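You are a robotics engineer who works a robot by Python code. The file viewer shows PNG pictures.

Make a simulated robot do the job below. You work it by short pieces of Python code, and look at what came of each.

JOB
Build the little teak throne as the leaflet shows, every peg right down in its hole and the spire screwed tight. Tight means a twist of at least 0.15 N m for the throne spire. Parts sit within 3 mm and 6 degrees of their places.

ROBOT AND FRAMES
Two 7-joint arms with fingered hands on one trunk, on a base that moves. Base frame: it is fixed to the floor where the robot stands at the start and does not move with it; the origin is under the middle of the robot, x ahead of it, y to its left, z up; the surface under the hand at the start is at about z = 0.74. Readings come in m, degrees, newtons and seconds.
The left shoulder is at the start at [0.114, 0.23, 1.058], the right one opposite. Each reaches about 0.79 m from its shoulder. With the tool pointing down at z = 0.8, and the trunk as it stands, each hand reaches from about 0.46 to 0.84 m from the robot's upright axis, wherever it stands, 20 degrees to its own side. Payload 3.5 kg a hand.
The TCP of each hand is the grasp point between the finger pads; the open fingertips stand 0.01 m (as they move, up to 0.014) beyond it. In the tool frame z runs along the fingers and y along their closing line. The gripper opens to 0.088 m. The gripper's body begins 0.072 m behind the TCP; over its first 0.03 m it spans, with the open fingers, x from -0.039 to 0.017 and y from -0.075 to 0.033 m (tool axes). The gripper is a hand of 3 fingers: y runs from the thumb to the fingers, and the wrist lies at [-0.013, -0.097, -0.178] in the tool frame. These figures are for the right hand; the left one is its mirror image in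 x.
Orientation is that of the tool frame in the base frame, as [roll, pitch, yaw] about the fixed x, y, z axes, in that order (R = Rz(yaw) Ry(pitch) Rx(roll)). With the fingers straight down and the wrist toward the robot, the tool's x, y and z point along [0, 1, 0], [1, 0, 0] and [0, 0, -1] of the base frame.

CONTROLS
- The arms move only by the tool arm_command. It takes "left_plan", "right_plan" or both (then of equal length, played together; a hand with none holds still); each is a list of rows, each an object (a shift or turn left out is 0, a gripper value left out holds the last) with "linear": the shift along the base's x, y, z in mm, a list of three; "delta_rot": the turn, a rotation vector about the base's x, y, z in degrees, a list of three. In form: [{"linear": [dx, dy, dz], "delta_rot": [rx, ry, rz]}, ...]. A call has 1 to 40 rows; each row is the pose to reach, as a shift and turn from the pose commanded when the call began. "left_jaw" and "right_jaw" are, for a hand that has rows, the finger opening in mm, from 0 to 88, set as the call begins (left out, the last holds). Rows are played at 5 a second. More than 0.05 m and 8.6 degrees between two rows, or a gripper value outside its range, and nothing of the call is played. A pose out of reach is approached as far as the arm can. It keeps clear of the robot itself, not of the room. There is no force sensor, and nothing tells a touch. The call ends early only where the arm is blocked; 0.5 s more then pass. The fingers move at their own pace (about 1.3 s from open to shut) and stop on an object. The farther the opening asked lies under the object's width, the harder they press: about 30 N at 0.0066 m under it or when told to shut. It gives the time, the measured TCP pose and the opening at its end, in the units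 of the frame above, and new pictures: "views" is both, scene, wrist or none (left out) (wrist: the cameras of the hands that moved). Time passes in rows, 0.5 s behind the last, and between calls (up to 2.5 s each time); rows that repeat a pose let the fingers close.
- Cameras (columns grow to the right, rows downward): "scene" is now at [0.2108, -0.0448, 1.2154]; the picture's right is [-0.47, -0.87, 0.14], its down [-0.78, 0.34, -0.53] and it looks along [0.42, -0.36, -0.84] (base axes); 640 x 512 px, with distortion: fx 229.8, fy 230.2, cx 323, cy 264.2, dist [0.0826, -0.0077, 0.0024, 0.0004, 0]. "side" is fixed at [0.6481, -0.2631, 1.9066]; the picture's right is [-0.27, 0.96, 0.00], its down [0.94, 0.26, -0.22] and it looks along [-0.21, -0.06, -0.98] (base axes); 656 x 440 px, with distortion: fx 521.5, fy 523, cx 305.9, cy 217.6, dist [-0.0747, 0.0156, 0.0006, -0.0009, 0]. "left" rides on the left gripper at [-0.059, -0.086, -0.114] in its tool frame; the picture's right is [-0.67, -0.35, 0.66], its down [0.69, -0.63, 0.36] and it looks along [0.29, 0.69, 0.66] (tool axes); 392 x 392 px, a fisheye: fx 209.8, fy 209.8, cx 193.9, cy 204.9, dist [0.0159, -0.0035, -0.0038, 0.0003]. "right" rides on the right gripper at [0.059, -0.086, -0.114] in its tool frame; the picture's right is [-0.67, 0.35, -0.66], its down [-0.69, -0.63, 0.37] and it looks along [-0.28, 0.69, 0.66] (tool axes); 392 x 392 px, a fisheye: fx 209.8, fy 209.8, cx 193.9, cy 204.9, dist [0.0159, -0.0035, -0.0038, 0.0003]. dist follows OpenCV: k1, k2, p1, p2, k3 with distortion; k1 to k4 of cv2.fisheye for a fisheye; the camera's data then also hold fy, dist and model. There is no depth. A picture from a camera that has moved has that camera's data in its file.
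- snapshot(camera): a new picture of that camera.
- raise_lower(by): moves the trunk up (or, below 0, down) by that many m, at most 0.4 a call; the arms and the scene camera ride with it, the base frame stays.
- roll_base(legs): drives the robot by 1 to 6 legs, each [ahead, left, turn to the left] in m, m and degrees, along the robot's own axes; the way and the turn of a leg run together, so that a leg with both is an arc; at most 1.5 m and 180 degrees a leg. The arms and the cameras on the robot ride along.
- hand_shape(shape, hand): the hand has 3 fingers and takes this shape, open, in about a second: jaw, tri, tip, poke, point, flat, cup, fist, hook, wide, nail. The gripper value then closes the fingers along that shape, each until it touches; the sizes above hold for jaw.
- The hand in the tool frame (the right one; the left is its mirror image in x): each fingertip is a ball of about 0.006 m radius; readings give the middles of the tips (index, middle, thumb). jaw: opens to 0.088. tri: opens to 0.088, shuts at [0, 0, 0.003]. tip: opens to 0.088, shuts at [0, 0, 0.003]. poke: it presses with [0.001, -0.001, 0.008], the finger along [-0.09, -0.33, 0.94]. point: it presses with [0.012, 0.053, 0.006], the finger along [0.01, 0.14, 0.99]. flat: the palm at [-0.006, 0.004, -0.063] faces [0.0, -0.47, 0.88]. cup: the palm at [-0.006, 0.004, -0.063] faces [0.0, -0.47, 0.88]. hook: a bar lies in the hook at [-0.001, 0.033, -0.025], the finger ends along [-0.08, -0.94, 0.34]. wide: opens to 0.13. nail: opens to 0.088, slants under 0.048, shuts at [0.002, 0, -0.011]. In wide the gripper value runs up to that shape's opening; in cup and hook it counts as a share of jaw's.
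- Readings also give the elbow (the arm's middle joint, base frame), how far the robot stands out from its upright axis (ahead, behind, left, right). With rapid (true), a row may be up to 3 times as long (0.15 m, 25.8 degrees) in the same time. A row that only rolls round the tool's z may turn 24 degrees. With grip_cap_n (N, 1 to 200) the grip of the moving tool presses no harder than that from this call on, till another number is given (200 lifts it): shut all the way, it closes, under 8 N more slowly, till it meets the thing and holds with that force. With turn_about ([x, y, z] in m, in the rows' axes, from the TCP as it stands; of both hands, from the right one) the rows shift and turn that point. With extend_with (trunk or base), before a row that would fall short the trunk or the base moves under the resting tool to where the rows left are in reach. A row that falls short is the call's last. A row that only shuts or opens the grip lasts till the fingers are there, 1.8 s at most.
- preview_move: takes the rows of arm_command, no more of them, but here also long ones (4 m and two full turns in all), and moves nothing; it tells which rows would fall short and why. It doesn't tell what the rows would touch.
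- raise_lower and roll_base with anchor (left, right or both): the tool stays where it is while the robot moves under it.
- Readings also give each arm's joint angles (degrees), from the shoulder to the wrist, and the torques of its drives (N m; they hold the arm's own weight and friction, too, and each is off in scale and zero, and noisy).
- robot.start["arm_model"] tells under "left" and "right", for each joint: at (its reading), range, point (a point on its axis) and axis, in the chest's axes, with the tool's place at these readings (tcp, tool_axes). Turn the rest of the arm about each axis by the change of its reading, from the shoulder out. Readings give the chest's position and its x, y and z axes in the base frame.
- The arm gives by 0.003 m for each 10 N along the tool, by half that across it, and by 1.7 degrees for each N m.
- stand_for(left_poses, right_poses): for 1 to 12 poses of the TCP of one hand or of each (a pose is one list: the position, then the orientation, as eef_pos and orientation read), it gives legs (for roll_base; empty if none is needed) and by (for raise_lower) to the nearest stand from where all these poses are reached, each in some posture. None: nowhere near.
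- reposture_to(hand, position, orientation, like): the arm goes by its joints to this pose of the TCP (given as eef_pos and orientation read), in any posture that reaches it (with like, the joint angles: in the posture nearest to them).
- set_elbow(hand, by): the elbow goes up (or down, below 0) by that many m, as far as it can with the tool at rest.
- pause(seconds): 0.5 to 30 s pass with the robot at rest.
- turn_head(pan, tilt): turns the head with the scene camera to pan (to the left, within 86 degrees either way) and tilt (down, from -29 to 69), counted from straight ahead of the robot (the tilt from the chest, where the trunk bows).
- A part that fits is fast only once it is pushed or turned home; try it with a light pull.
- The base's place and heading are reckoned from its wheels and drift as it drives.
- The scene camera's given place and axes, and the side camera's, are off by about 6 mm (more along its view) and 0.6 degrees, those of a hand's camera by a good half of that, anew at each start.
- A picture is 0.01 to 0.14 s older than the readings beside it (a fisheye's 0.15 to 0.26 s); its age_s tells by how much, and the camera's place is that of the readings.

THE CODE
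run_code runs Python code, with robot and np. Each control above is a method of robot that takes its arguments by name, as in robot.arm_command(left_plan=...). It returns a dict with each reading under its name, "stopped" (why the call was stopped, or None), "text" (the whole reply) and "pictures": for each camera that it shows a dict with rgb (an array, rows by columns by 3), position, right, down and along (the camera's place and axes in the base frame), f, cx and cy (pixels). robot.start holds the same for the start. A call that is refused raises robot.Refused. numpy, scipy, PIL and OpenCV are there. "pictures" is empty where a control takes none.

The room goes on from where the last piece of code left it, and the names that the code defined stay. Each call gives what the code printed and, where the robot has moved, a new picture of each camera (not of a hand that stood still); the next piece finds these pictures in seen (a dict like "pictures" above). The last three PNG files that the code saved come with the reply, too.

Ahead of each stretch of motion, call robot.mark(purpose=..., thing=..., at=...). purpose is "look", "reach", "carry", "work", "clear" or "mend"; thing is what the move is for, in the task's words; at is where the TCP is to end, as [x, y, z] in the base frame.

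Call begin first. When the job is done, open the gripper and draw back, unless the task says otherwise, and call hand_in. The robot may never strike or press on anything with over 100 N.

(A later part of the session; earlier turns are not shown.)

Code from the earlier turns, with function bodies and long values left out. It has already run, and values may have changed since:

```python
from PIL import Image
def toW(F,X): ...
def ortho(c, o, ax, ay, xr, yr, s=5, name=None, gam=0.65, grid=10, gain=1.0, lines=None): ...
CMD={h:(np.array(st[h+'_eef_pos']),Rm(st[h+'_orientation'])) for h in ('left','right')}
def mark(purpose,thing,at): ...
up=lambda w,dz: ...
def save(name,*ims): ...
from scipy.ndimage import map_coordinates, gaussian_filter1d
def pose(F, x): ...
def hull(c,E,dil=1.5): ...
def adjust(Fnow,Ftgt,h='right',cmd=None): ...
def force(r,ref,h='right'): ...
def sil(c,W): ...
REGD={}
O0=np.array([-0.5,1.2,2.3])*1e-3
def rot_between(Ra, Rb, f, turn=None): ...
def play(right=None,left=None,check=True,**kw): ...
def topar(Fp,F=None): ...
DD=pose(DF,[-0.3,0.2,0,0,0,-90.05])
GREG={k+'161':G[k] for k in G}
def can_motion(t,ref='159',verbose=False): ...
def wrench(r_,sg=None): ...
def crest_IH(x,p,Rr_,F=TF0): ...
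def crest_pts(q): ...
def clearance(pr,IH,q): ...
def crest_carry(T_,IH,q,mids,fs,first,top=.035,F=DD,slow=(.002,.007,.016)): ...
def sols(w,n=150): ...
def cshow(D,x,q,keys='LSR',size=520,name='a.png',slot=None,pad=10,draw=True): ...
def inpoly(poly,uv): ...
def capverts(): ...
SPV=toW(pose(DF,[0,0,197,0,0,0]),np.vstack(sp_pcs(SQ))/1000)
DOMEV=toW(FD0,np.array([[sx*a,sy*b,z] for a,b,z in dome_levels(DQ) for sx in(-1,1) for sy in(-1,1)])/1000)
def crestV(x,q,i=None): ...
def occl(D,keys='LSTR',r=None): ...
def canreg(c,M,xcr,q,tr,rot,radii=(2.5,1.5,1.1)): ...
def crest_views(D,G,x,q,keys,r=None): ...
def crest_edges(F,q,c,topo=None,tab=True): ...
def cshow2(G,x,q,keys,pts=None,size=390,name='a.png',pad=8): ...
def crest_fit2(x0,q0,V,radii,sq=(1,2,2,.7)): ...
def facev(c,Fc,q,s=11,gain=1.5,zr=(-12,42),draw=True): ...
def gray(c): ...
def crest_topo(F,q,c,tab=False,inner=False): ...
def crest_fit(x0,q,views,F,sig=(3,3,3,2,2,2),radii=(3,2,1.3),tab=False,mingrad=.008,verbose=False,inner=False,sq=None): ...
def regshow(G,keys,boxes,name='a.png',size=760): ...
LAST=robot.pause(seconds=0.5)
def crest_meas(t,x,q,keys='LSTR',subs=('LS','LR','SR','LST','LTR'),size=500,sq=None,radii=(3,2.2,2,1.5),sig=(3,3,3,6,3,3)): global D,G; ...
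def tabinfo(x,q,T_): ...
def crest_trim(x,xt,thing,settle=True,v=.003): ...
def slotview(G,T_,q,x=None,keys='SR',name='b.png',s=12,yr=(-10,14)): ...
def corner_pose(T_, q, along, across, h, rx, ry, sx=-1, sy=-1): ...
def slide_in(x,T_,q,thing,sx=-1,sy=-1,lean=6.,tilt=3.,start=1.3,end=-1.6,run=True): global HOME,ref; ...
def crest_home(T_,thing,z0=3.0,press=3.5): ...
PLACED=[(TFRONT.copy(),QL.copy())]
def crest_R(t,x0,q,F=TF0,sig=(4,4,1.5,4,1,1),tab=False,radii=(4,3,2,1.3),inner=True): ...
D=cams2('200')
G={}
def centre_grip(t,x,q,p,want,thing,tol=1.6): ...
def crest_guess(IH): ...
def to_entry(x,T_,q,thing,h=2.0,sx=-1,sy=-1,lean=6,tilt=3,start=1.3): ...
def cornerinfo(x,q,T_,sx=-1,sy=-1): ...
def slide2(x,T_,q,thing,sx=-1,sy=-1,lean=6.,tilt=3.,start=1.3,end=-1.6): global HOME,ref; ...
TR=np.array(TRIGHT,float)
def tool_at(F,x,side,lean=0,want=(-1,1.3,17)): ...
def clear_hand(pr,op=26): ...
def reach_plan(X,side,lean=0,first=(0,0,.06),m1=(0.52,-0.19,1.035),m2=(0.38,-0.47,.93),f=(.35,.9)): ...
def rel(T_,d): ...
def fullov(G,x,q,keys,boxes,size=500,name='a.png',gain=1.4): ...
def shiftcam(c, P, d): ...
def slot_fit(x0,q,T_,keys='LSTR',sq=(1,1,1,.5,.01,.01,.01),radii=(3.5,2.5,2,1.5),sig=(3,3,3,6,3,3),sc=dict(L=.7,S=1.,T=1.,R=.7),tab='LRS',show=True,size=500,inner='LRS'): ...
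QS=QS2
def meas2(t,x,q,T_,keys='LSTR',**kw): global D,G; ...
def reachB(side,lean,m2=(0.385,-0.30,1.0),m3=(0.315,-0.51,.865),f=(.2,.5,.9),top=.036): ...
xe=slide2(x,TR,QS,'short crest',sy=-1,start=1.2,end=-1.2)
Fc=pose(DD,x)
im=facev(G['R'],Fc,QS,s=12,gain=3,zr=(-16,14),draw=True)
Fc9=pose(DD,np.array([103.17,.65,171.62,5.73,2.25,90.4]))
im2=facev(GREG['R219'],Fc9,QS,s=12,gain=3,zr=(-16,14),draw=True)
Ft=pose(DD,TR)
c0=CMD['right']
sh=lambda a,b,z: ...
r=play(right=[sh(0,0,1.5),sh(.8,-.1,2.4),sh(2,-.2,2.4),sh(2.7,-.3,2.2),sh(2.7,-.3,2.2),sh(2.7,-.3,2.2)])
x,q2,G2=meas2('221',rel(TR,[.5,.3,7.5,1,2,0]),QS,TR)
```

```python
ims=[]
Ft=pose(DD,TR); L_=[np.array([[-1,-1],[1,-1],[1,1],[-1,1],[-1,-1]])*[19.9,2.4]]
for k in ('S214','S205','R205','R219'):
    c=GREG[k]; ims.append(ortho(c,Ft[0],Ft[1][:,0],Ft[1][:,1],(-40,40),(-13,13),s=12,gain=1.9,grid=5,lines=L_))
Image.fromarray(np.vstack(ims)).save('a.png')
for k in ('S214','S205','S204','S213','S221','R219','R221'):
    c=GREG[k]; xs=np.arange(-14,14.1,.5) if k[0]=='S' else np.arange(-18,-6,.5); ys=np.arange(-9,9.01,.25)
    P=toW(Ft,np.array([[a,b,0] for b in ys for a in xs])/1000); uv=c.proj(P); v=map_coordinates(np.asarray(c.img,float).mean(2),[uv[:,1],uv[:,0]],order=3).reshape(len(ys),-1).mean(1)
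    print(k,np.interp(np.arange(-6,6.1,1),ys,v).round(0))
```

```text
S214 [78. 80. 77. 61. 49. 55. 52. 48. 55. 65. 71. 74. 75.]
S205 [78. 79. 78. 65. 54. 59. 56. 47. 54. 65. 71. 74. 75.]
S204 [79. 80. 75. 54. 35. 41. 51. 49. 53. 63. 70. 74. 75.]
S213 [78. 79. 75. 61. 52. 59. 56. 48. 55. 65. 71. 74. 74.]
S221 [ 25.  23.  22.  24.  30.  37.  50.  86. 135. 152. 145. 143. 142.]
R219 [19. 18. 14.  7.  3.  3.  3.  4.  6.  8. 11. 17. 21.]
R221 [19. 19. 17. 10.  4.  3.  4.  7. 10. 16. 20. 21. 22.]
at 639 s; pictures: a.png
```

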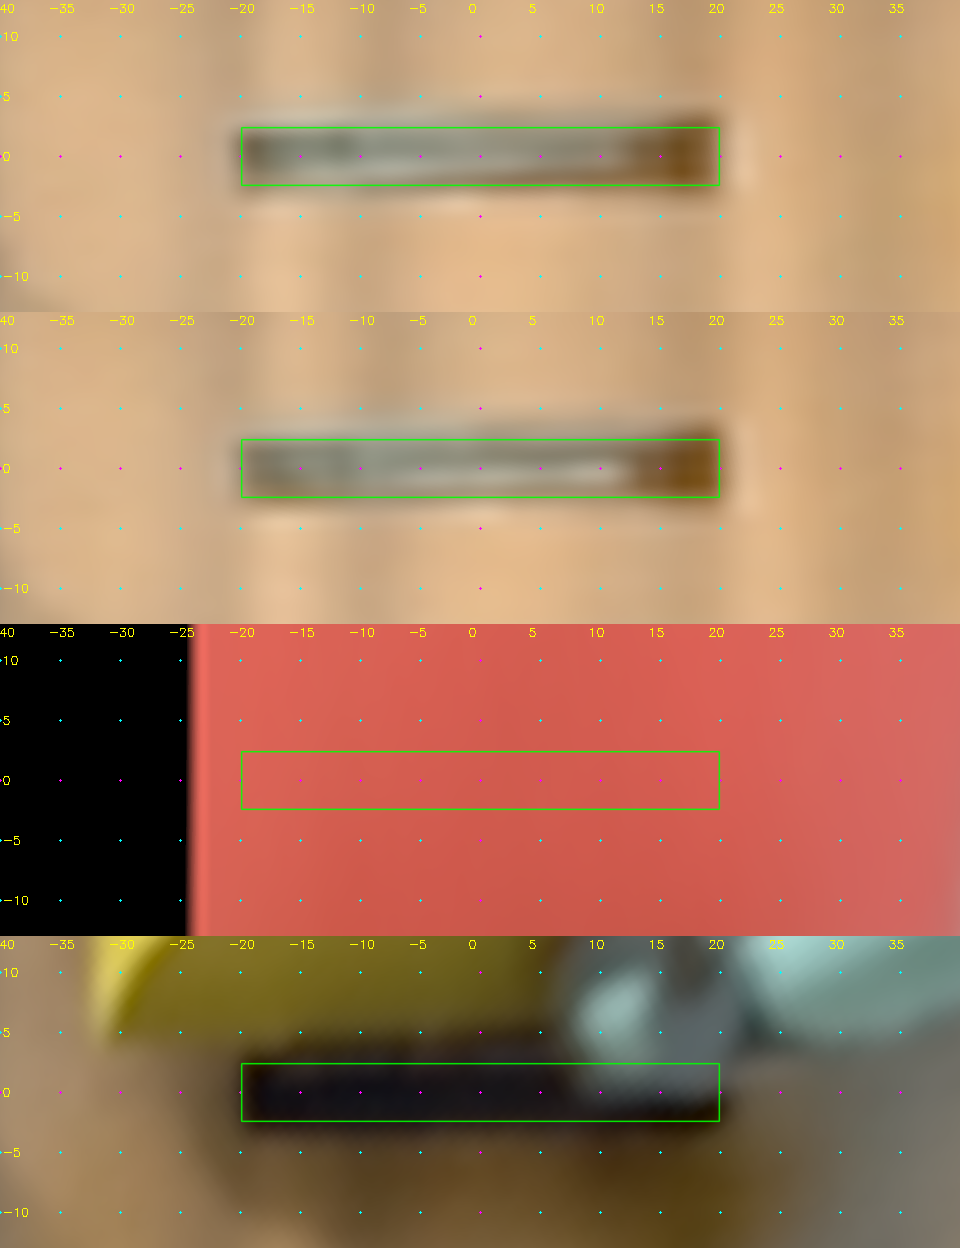

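```python
SC=dict(L=1.5,S=.2,T=.4,R=.9)
x,q2,G2=slot_fit(x,QS,TR,'LSTR',sq=(.3,.3,.3,.1,.01,.01,.01),sc=SC,show=False,inner='LR'); cornerinfo(x,q2,TR,sy=-1)
xt=topar(corner_pose(TR,QS,1.8,.2,3.0,3,-3.5,-1,-1),DD); cornerinfo(xt,QS,TR,sy=-1)
w=adjust(pose(DD,x),pose(DD,xt)); c0=CMD['right']
pr=[up(c0,.002),((c0[0]+w[0])/2+[0,0,.0015],rot_between(c0[1],w[1],.5)),w,w,w]
mark('mend','short crest',w[0]); r=play(right=pr); print(wrench(r)[0])
x,q2,G2=meas2('222',xt,QS,TR,sc=SC,inner='LR'); cornerinfo(x,q2,TR,sy=-1); print(np.array(LAST['right_fingertips'])*1000)
slotview(G,TR,q2,x,keys='RS',s=12,yr=(-12,14),name='b.png')
```

```text
fit [102.2    2.17 168.91   5.3    2.8   87.08  72.08   4.66  27.29  10.71  39.     4.2    8.5    1.49   0.07   0.07  -0.08   0.21   0.17   0.21   0.58] 
 sd [0.24 0.29 0.39 0.7  0.67 0.33 0.27 0.28 0.27 0.08 0.01 0.01 0.01 0.69 0.94 0.18 0.18 0.31 0.35 0.23 0.17] [(10, 0.43), (28, 0.28), (13, 0.17), (87, 0.19), (19, 0.11)]
lead corner (along,across,h) [2.36 4.27 0.81] far corner [2.3  2.28 1.81] rot [ 5.19 -1.6  -2.85]
lead corner (along,across,h) [1.8 0.2 3. ] far corner [1.73 0.2  5.38] rot [ 3.   -3.5   0.09]
t=639.6 right pos [ 0.4573 -0.1101  0.9623] err [ 0.4 -1.3 -0.6] rot [ 0.15 -0.1  -0.02] w 7.2 tq [9.76, 2.32, 5.45, -2.22, -0.08, 0.37, 0.03] stop None
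[-0.12 -0.69  0.41  0.06  0.03 -0.02]
L 14 [-0.16 -0.17 -0.37 -0.17 -0.07 -0.14] 0.06
S 8 [-0.53  0.42  0.06 -0.02 -0.05  0.06] 0.13
fit [106.18   1.86 170.18   3.98  -0.97  91.7   71.91   4.65  27.34  10.69  39.     4.2    8.5    1.03  -0.44   0.09  -0.08   0.12   0.01   1.62  -0.36] 
 sd [0.23 0.4  0.4  0.68 0.67 0.31 0.28 0.28 0.27 0.08 0.01 0.01 0.01 0.63 0.87 0.18 0.19 0.3  0.36 0.39 0.26] [(11, 0.22), (24, 0.18), (13, 0.13), (86, 0.15), (17, 0.25)]
lead corner (along,across,h) [ 2.43 -1.76  1.61] far corner [ 2.35 -0.61  3.76] rot [ 1.91 -3.14  1.74]
[[ 7.9  8.5  3.1]
 [-6.7  8.8  2.3]
 [ 1.4 -9.5  1.7]]
at 640 s; pictures: scene, right, side, a.png, b.png
```

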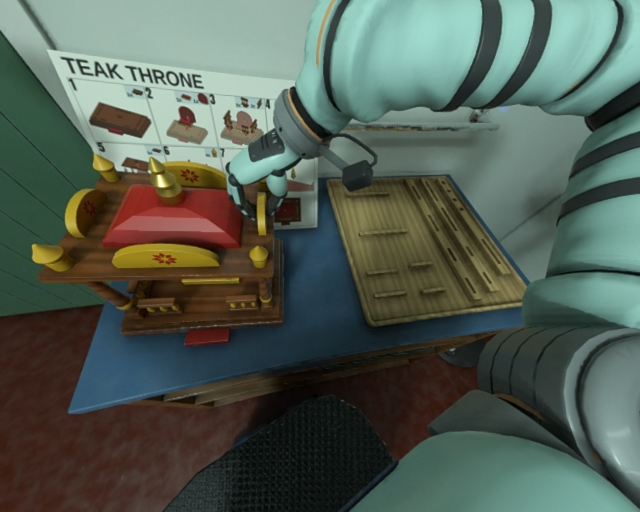

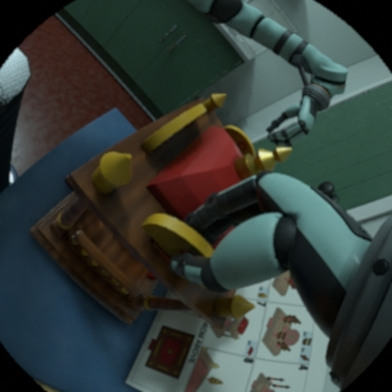

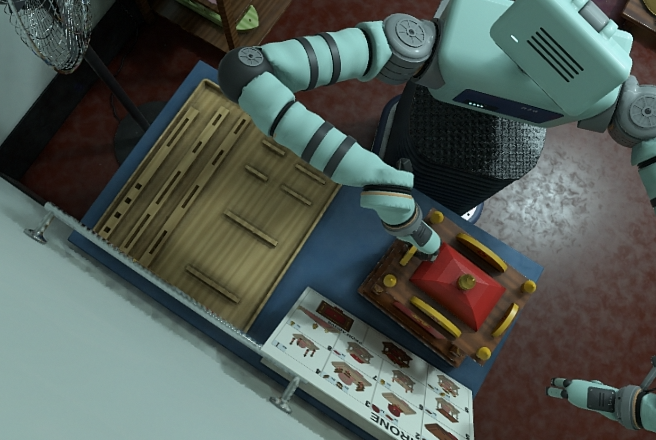

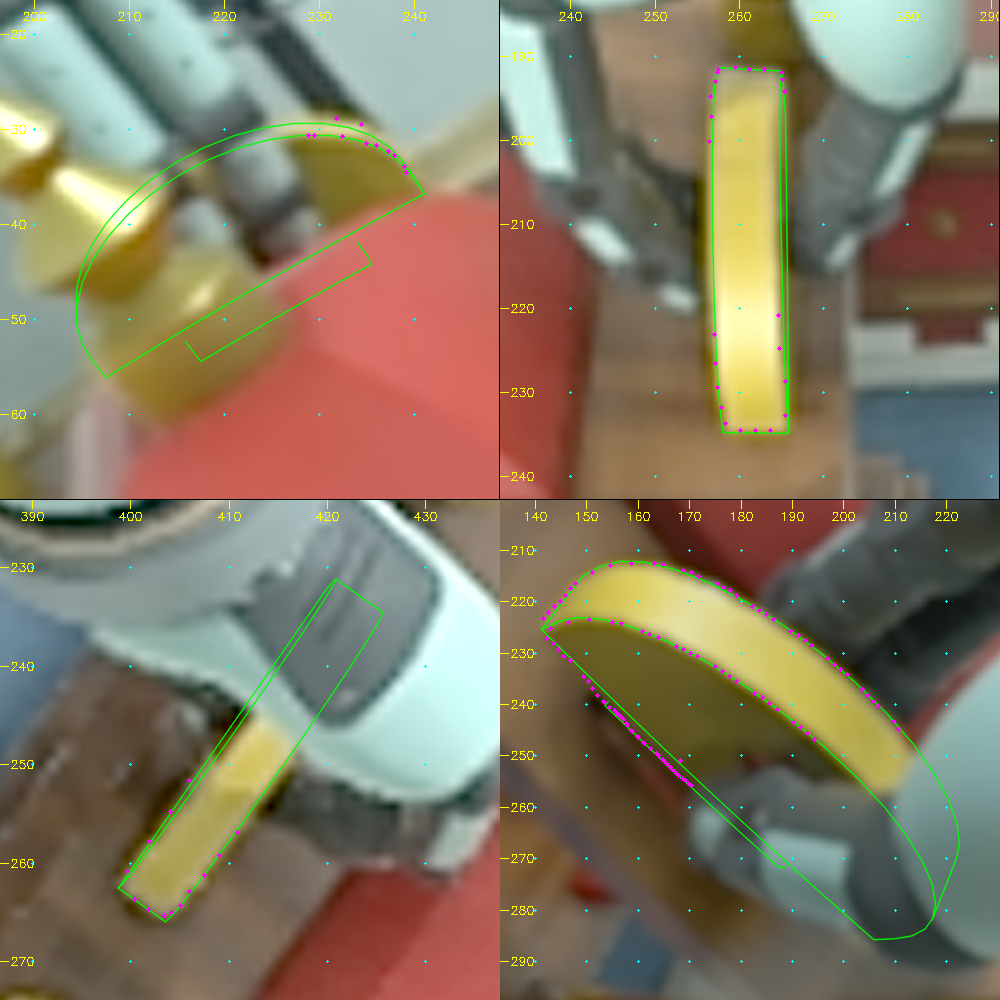

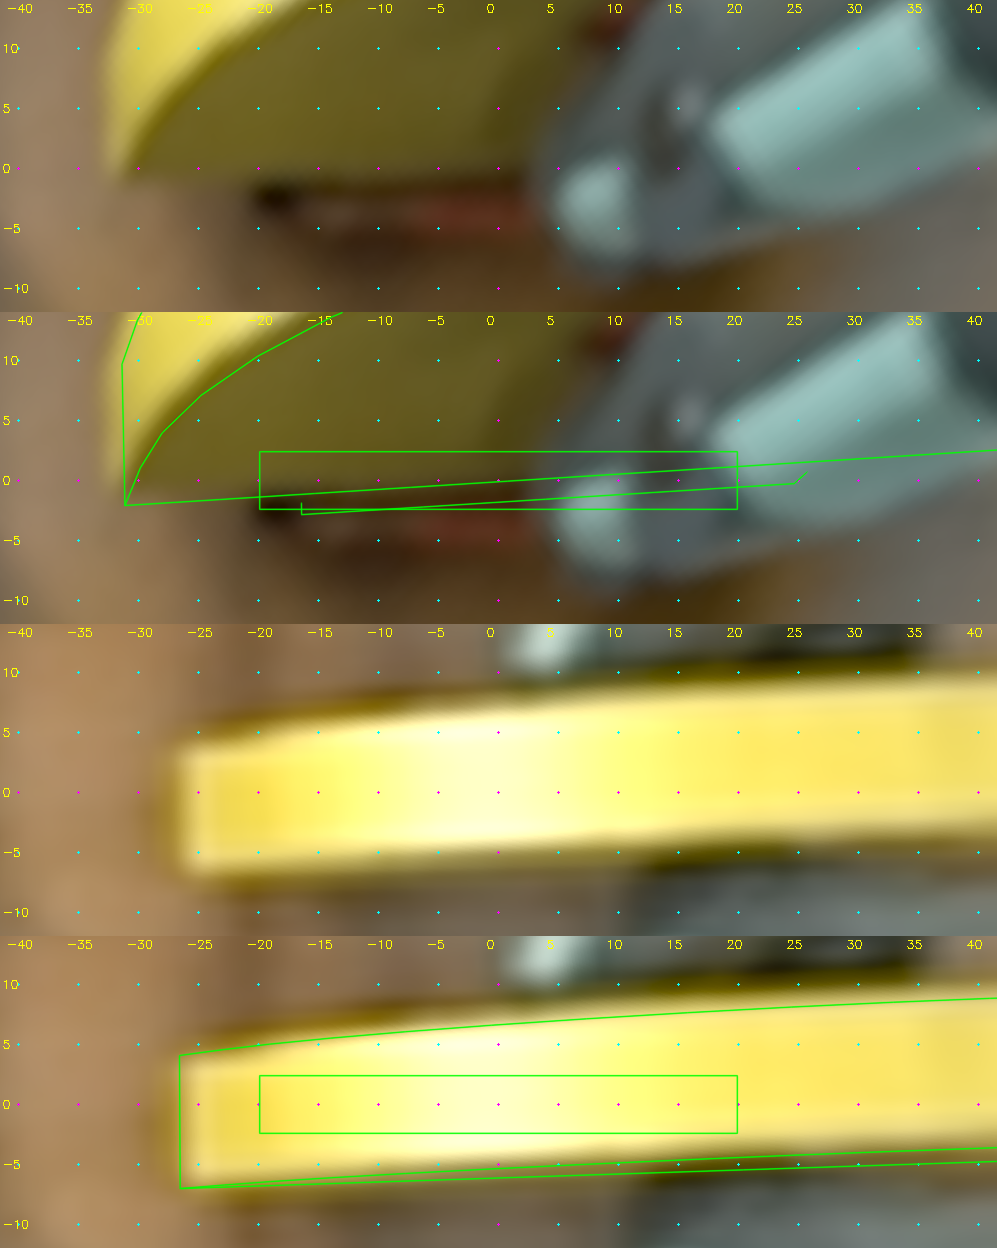

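```python
Fn=pose(DD,x); ref=LAST; HOME=adjust(Fn,pose(DD,TR))
seq=[(2.2,-2.0,2.8,-2,-5.5),(2.2,-2.2,2.2,-5,-7.5),(2.2,-2.3,1.2,-6,-8),(2.2,-2.0,.3,-6,-8),(2.2,-1.4,-.2,-6,-8),(2.2,-.7,-.5,-6,-8),(2.2,0,-.8,-6,-8),(2.2,.7,-1.2,-6,-8),(2.1,1.4,-1.7,-6,-8),(2.0,1.7,-2.2,-6,-8)]
pr=[adjust(Fn,corner_pose(TR,QS,a,c,h,rx,ry,-1,1)) for a,c,h,rx,ry in seq]; pr+=[pr[-1]]*2
IH=(CMD['right'][1].T@(Fn[0]-CMD['right'][0]-O0),CMD['right'][1].T@Fn[1]); print(clearance(pr,IH,QS)[:4])
mark('mend','short crest',pr[-1][0]); r=play(right=pr); print(wrench(r)[0],force(r,ref))
xe=topar(corner_pose(TR,QS,2,.5,-2,-5,-7.5,-1,1),DD)
x,q2,G2=meas2('223',xe,QS,TR,sc=SC,inner='LR'); cornerinfo(x,q2,TR,sy=1); print(np.array(LAST['right_fingertips'])*1000)
slotview(G,TR,q2,x,keys='RS',s=12,yr=(-12,14),name='b.png')
```

```text
[(26, 999, 3), (27, 999, 3), (27, 999, 2), (27, 999, 1)]
t=642.3 right pos [ 0.4578 -0.104   0.9606] err [ 0.8 -1.4  0. ] rot [ 0.19 -0.15  0.01] w 4.3 tq [10.19, 1.77, 5.33, -2.31, -0.19, 0.27, -0.01] stop None
[-0.04  0.06 -0.14  0.03  0.02  0.01] [ 0.69  1.36 -0.13 -0.31  0.02 -0.05]
L 15 [-0.19 -0.19 -0.39 -0.18 -0.07 -0.14] 0.06
S 9 [-0.34  1.09  0.03 -0.04 -0.02 -0.01] 0.1
fit [103.86   0.48 169.98  -0.52 -11.86  88.86  72.03   4.78  27.6   10.72  39.     4.2    8.5    1.31  -0.    -0.03   0.01  -0.15   0.19   0.69   0.57] 
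 sd [0.25 0.49 0.61 0.94 0.83 0.44 0.28 0.28 0.26 0.08 0.01 0.01 0.01 0.85 1.03 0.19 0.19 0.31 0.37 0.43 0.38] [(9, 0.21), (23, 0.11), (15, 0.14), (96, 0.16)]
lead corner (along,across,h) [ 1.75 -0.23 -0.08] far corner [ 1.43 -0.47  4.86] rot [-7.9  -7.24 -0.86]
[[  7.3   9.5   4.1]
 [ -6.7   8.8   2.3]
 [  0.2 -10.1   3.4]]
at 642 s; pictures: scene, right, side, a.png, b.png
```

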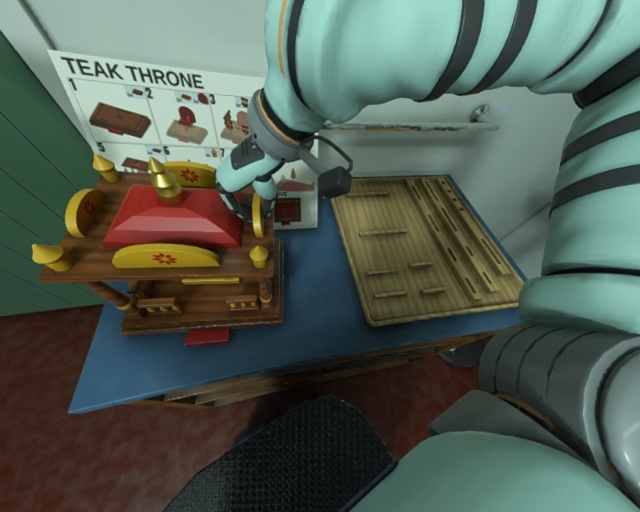

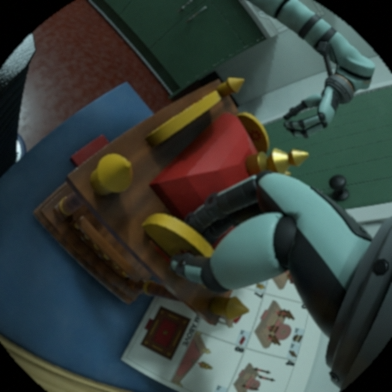

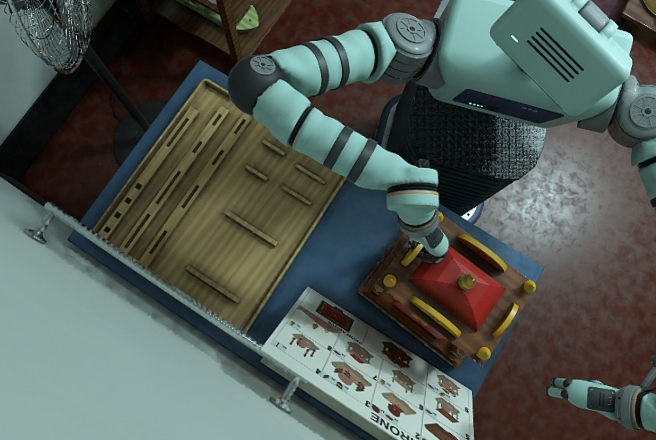

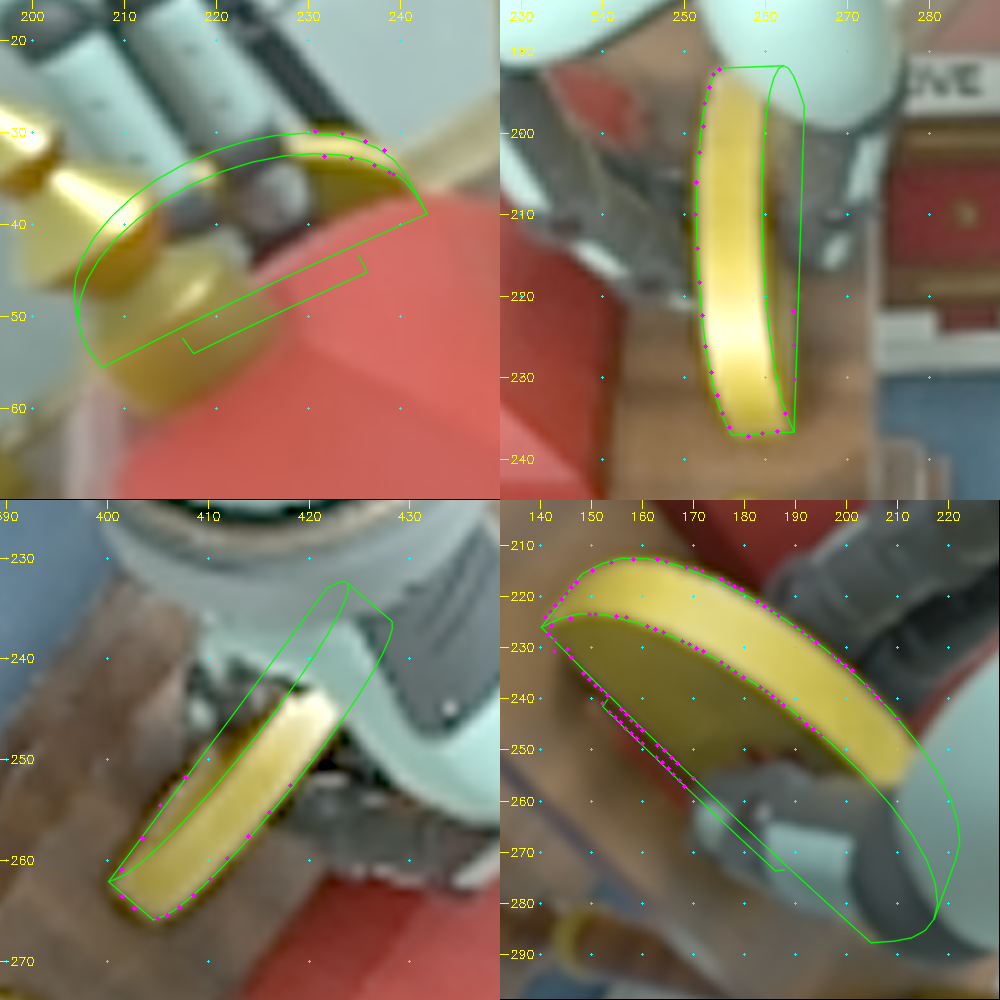

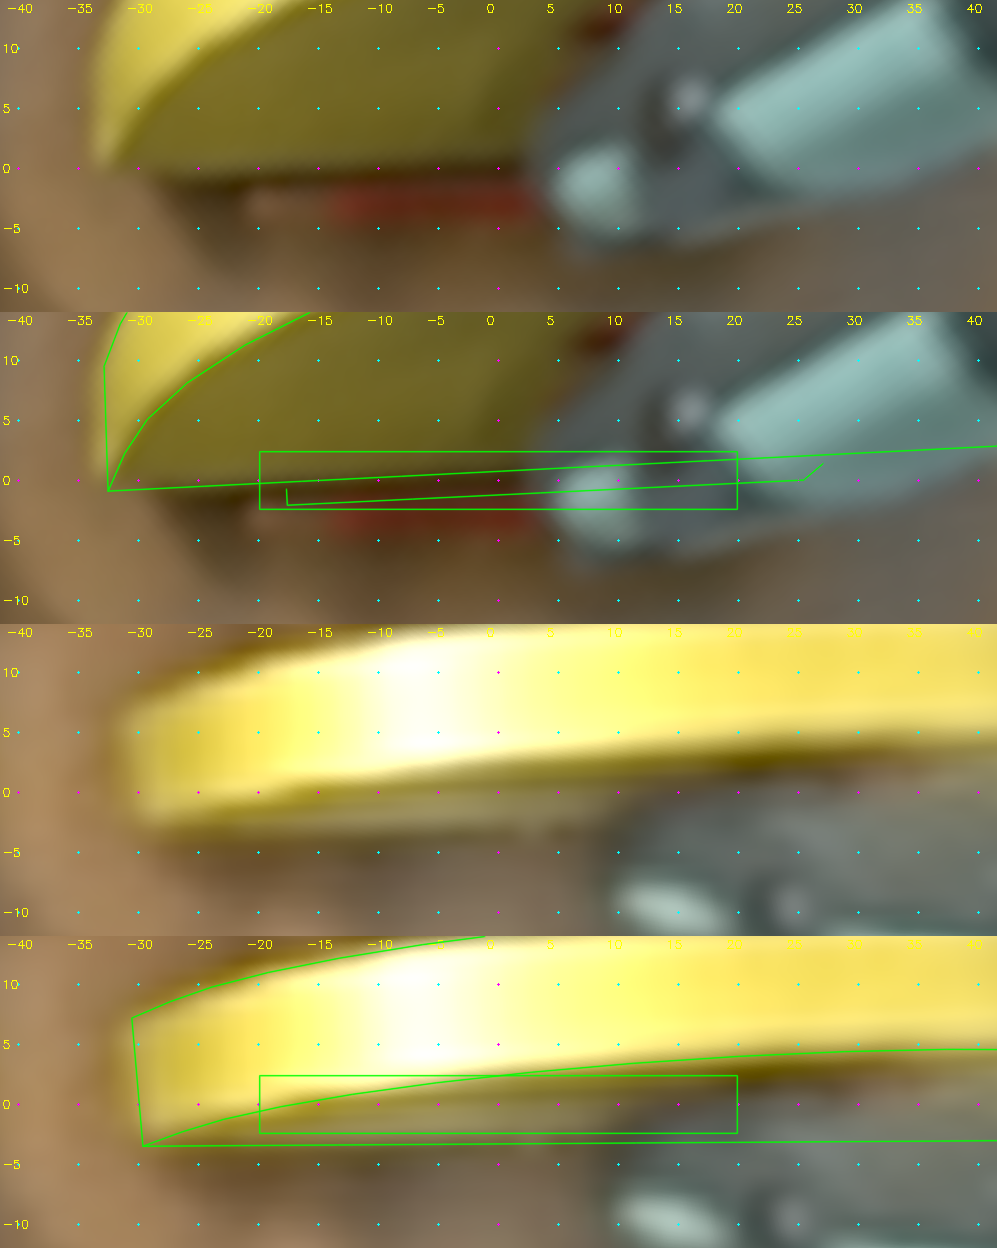

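```python
Fn=pose(DD,x); ref2=LAST
seq=[(1.75,-.2,-1.0,-7.2,-7.2),(1.6,-.4,-2.0,-6,-7),(1.2,-.6,-3.0,-4.6,-6.8)]
pr=[adjust(Fn,corner_pose(TR,QS,a,c,h,rx,ry,-1,1)) for a,c,h,rx,ry in seq]; pr+=[pr[-1]]*2
mark('carry','short crest',pr[-1][0]); r=play(right=pr); print(wrench(r)[0],force(r,ref))
xe=topar(corner_pose(TR,QS,1.2,0,-2.5,-4.6,-6.8,-1,1),DD)
x,q2,G2=meas2('224',xe,QS,TR,sc=SC,inner='LR'); cornerinfo(x,q2,TR,sy=1); print(np.array(LAST['right_fingertips'])*1000)
slotview(G,TR,q2,x,keys='R',s=12,yr=(-12,14),name='b.png')
```

```text
t=643.4 right pos [ 0.4564 -0.1059  0.9578] err [ 0.2 -2.2  0.2] rot [-0.02  0.21 -0.21] w 4.2 tq [9.93, 1.39, 5.28, -2.43, -0.12, 0.3, -0.01] stop None
[ 0.71  0.74 -0.45 -0.03  0.11  0.04] [ 1.49  2.22 -0.45 -0.41  0.2   0.01]
L 14 [ 0.05 -0.33 -0.18 -0.17 -0.03 -0.16] 0.04
S 8 [-0.12  0.34 -0.08  0.02 -0.    0.04] 0.11
fit [104.     0.28 166.94   3.06  -9.03  90.12  72.05   4.61  27.44  10.73  39.     4.2    8.5    1.26   0.19   0.03   0.01  -0.12   0.1   -0.32   1.01] 
 sd [0.23 0.46 0.5  0.86 0.79 0.41 0.28 0.28 0.27 0.08 0.01 0.01 0.01 0.98 1.13 0.18 0.19 0.3  0.36 0.38 0.33] [(7, 0.32), (24, 0.11), (16, 0.1), (89, 0.16), (2, 0.06)]
lead corner (along,across,h) [ 1.59 -0.05 -3.16] far corner [1.24 0.33 2.05] rot [-3.8  -7.69  0.3 ]
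[[  7.3   9.5   4.1]
 [ -6.7   8.8   2.3]
 [  0.2 -10.1   3.4]]
at 643 s; pictures: scene, right, side, a.png, b.png
```

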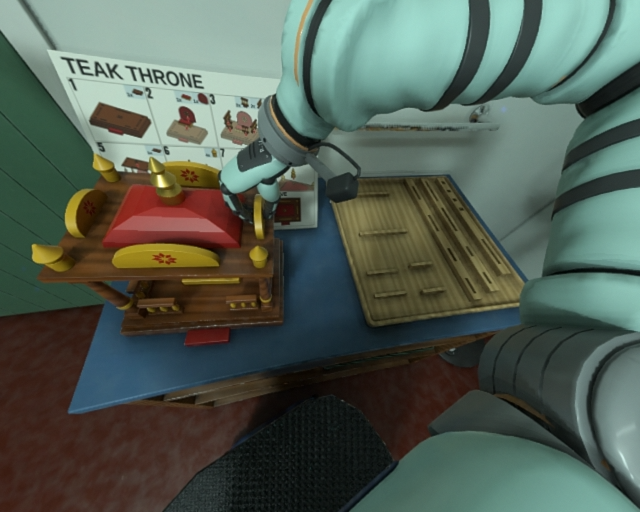

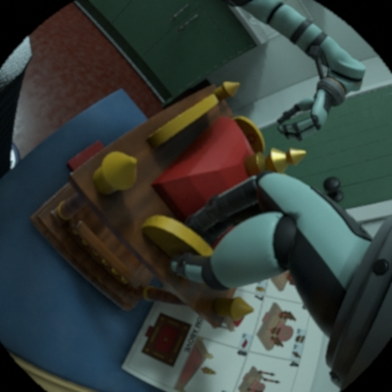

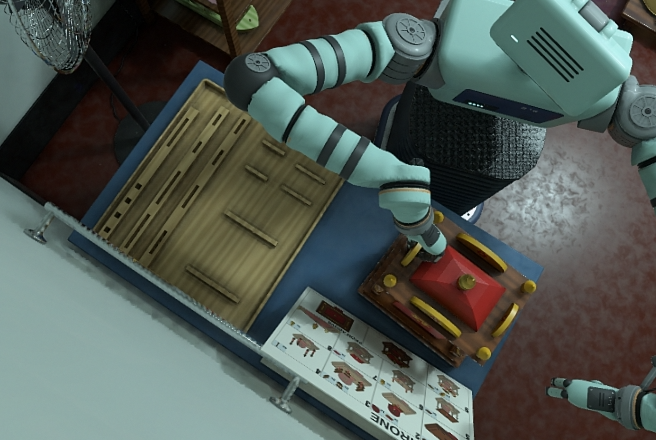

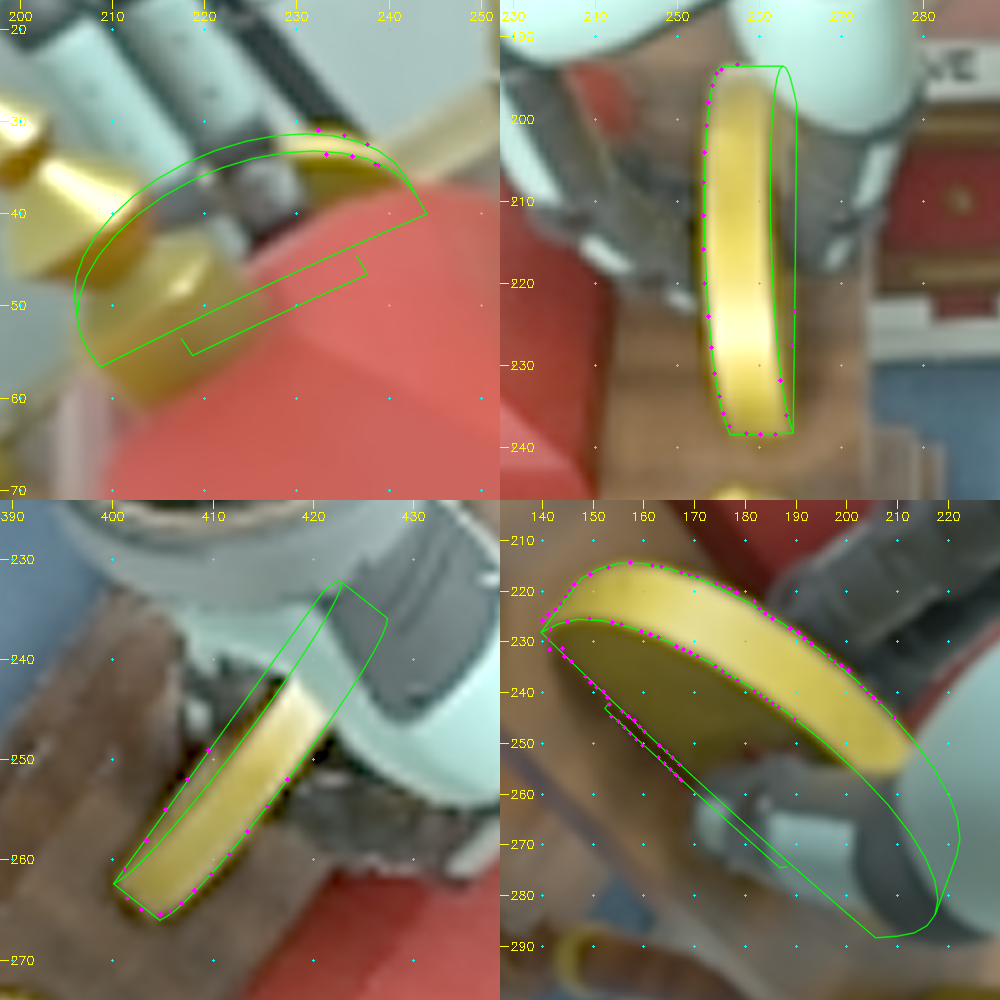

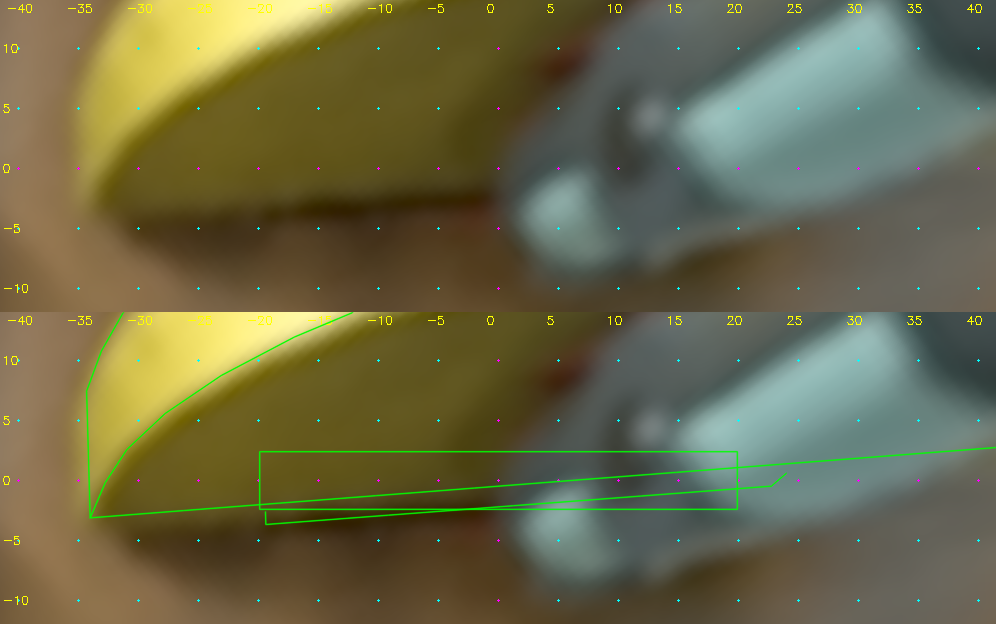

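```python
Fn=pose(DD,x); HOME=adjust(Fn,pose(DD,TR+[0,-.2,.9,0,0,0]))
seq=[(.5,0,-3.4,-2.8,-7.2),(-.6,0,-3.7,-1.6,-6.2),(-1.1,0,-4.0,-.6,-4.8),(-1.1,0,-4.4,0,-3.2),(-.7,0,-4.9,0,-1.8)]
pr=[adjust(Fn,corner_pose(TR,QS,a,c,h,rx,ry,-1,1)) for a,c,h,rx,ry in seq]; pr+=[pr[-1]]*2
mark('carry','short crest',HOME[0]); r=play(right=pr); print(wrench(r)[0],force(r,ref))
xe=topar(corner_pose(TR,QS,0,0,-4.9,0,-1.8,-1,1),DD)
x,q2,G2=meas2('225',xe,QS,TR,sc=SC,inner='LR',tab=''); cornerinfo(x,q2,TR,sy=1); print(np.array(LAST['right_fingertips'])*1000)
```

```text
t=644.9 right pos [ 0.4559 -0.1057  0.9556] err [ 0.5 -0.8  1.5] rot [0.12 0.08 0.16] w 4.1 tq [10.2, 1.79, 5.28, -1.62, -0.13, 0.49, 0.07] stop None
[-0.62  1.14 -0.65 -0.03 -0.11 -0.13] [-1.14  1.83 -1.11 -0.12 -0.3  -0.2 ]
L 14 [ 0.06 -0.33 -0.31 -0.15 -0.05 -0.13] 0.05
S 8 [-0.11 -0.67  0.24  0.08  0.    0.09] 0.06
fit [104.25  -0.36 163.03   2.41  -1.9   90.11  71.97   4.51  27.5   10.71  39.     4.2    8.5    1.42   0.13   0.07   0.01   0.04   0.07  -0.08   0.58] 
 sd [0.27 0.47 0.58 0.83 0.74 0.31 0.28 0.28 0.27 0.08 0.01 0.01 0.01 1.08 1.12 0.18 0.19 0.3  0.37 0.5  0.35] [(7, 0.38), (29, 0.12), (14, 0.09), (78, 0.18)]
lead corner (along,across,h) [ 0.06  0.45 -5.33] far corner [ 0.02  0.54 -3.47] rot [ 0.32 -2.74  0.13]
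[[  7.3   9.5   4.1]
 [ -7.3   8.1   3.6]
 [  0.2 -10.1   3.4]]
at 645 s; pictures: scene, right, side, a.png
```

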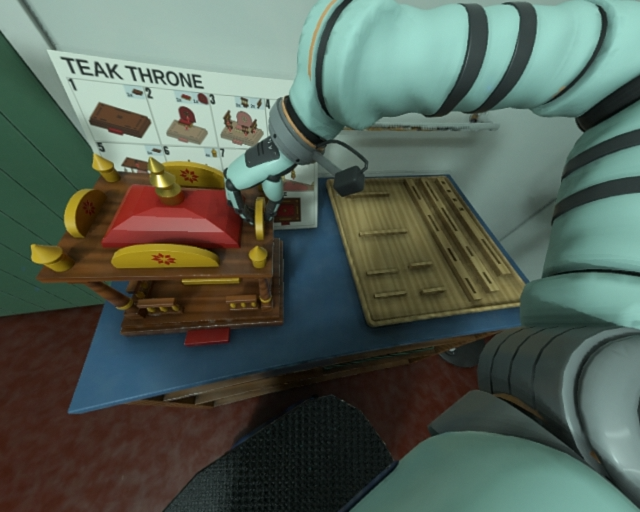

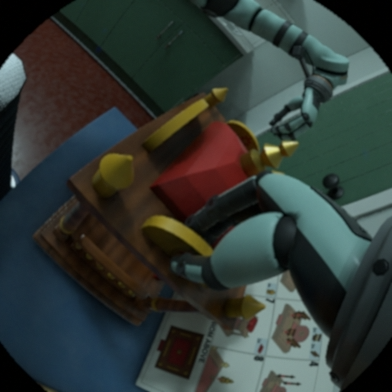

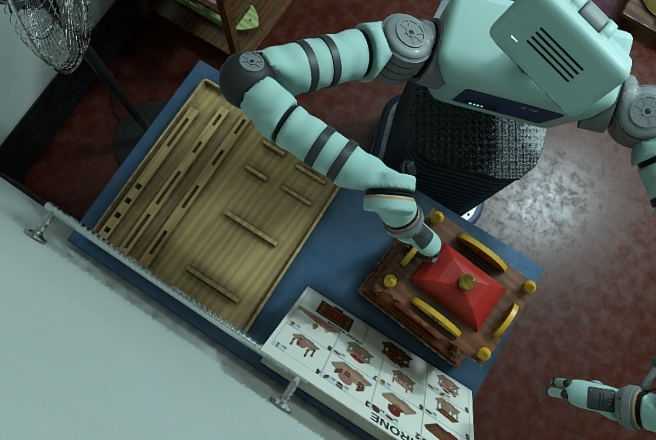

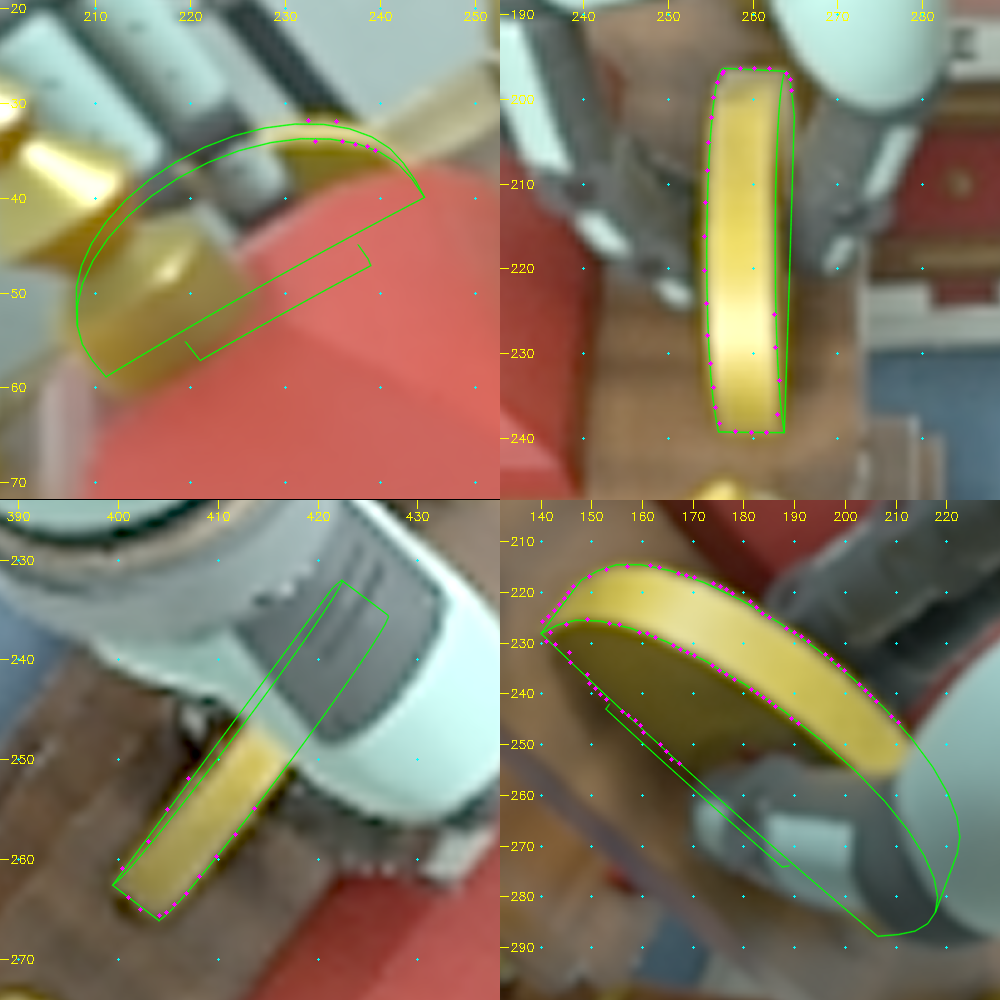

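```python
HOME=adjust(pose(DD,x),pose(DD,TR+[.6,0,.9,0,0,0]))
mark('work','short crest',HOME[0]); r=play(right=[up(HOME,z/1000) for z in (1.5,0,-2,-4,-5,-5)],rj=0,grip_cap_n=11); print('wrench',wrench(r)[0])
x,q2,G2=meas2('226',TR+[0,0,.8,0,0,0],QS,TR,sc=SC,inner='LR',tab=''); tabinfo(x,q2,TR); print(np.array(LAST['right_fingertips'])*1000, can_motion('226'))
save('b.png',facev(G['R'],pose(DD,TR),QS,s=10,gain=2.4,zr=(-12,34),draw=False))
```

```text
t=646.2 right pos [ 0.4555 -0.1063  0.9506] err [-0.4 -0.2  4.6] rot [ 0.17 -0.21  0.07] w 6.7 tq [8.43, 1.48, 3.81, -1.39, -0.2, -0.04, -0.05] stop None
wrench [ 0.65  0.6  -5.42 -0.04 -0.   -0.01]
L 14 [-0.27 -0.07  0.11 -0.15 -0.07 -0.14] 0.05
S 9 [-0.34  0.01 -0.06  0.03 -0.02  0.06] 0.08
fit [104.8    0.01 159.95  -0.54  -0.76  90.17  71.98   4.54  27.5   10.67  39.     4.2    8.5    0.86   0.16   0.03   0.02  -0.05   0.05  -0.05   0.32] 
 sd [0.28 0.47 0.58 0.85 0.7  0.33 0.28 0.28 0.27 0.08 0.01 0.01 0.01 1.1  1.13 0.19 0.19 0.32 0.37 0.51 0.36] [(7, 0.44), (28, 0.17), (12, 0.17), (75, 0.2)]
tab corners rel. slot ends (along, across, height): -x [ 0.03 -0.28 -7.55]  +x [ 0.03 -0.16 -7.45] tilt [-0.83 -0.14  0.18]
[[ 7.6  6.2  2.6]
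 [-6.5  6.5  2. ]
 [-0.2 -4.2  1. ]] (array([-0.07,  0.46,  0.19,  0.01]), 8, np.float64(0.06))
at 646 s; pictures: scene, right, side, a.png, b.png
```

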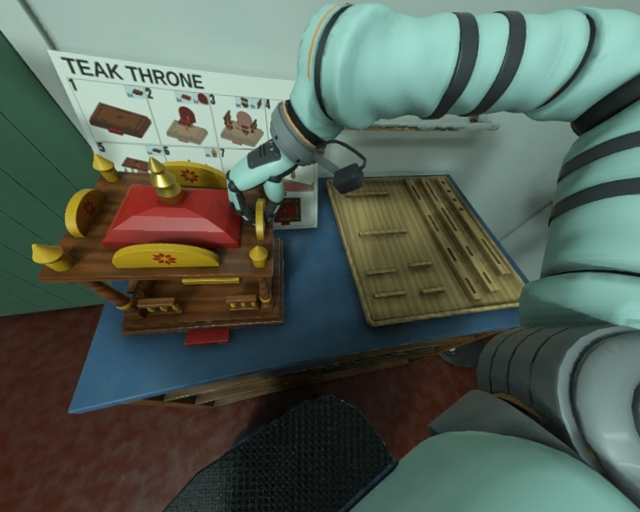

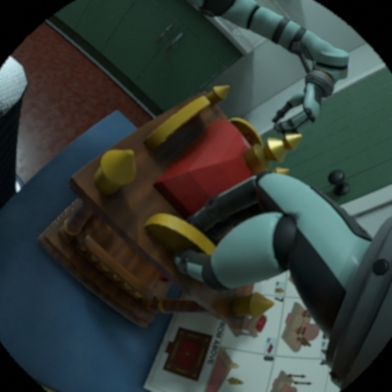

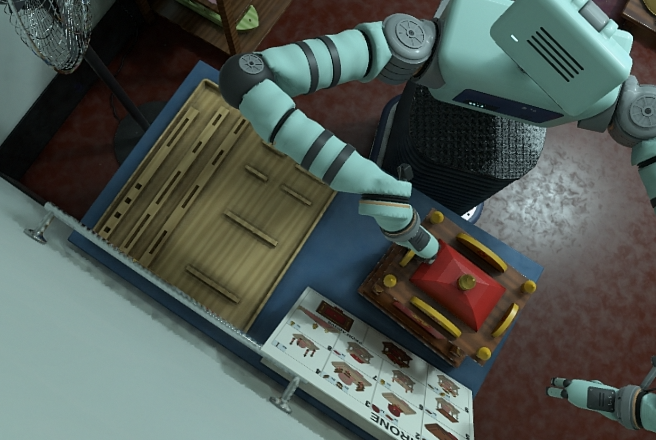

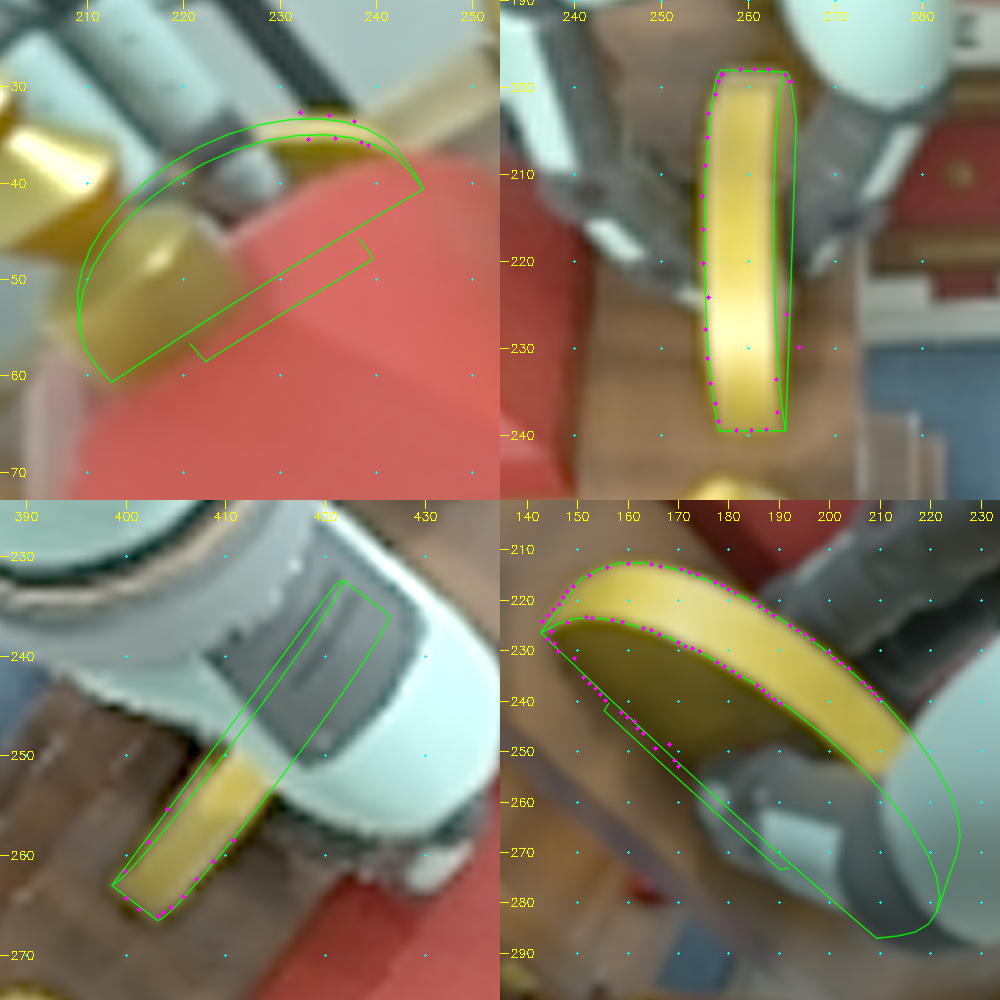

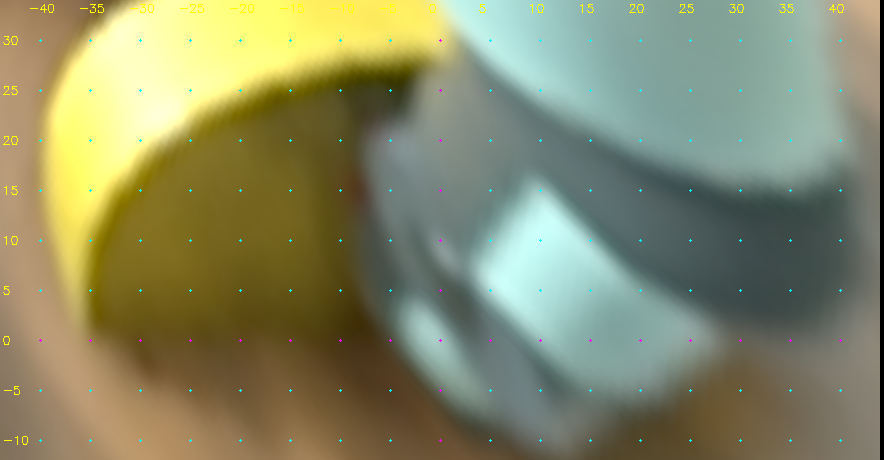

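```python
PL_=list(PLACED)
for i,(a,b) in enumerate(PL_):
    PLACED[:]=[p_ for j,p_ in enumerate(PL_) if j!=i]
    M,_=occl(D); V=[]
    for k in 'LST':
        c=G[k]; m=list(M[k])
        for v in capverts()+[SPV,DOMEV]+[crestV(a_,b_,0) for a_,b_ in PLACED]:
            if np.linalg.norm(v.mean(0)-c.p)<np.linalg.norm(pose(DD,a)[0]-c.p): m+=[hull(c,sil(c,[v]),1.5)]
        V.append((c,m))
    y=crest_fit(a+[0,0,.8,0,0,0],b,V,DD,sig=(2,2,2,4,2,2),radii=(2.5,2,1.5),verbose=True); print('   rel',topar(pose(DD,y),pose(DD,a)).round(2))
PLACED[:]=PL_
im=np.clip(255*(np.asarray(G['L'].img,float)/255*1.3)**.8,0,255).astype(np.uint8); Image.fromarray(im).resize((1176,1176),Image.BICUBIC).save('a.png')
im=np.clip(255*(np.asarray(G['R'].img,float)/255*1.5)**.8,0,255).astype(np.uint8); Image.fromarray(im[80:380,20:320]).resize((1100,1100),Image.BICUBIC).save('b.png')
```

```text
fit [ -0.16 -74.79 159.75  -0.41  -0.03   0.3 ] 
 sd [0.18 0.11 0.14 0.29 0.31 0.15] [(29, 0.26), (108, 0.12), (49, 0.09)]
   rel [ 0.14  0.23  1.15 -0.41 -0.03  0.3 ]
fit [ -0.02  75.01 159.46   0.38  -0.19  -0.08] 
 sd [0.3  0.17 0.15 0.49 0.38 0.21] [(35, 0.41), (42, 0.15), (49, 0.09)]
   rel [ 0.28  0.03  0.26  0.38 -0.19 -0.08]
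fit [-105.24    0.57  159.66    1.52    1.4    89.74] 
 sd [0.18 0.13 0.1  0.61 0.55 0.28] [(55, 0.31), (43, 0.18), (34, 0.1)]
   rel [ 0.57 -0.06  0.81  1.87 -0.08 -0.25]
at 646 s; pictures: a.png, b.png
```

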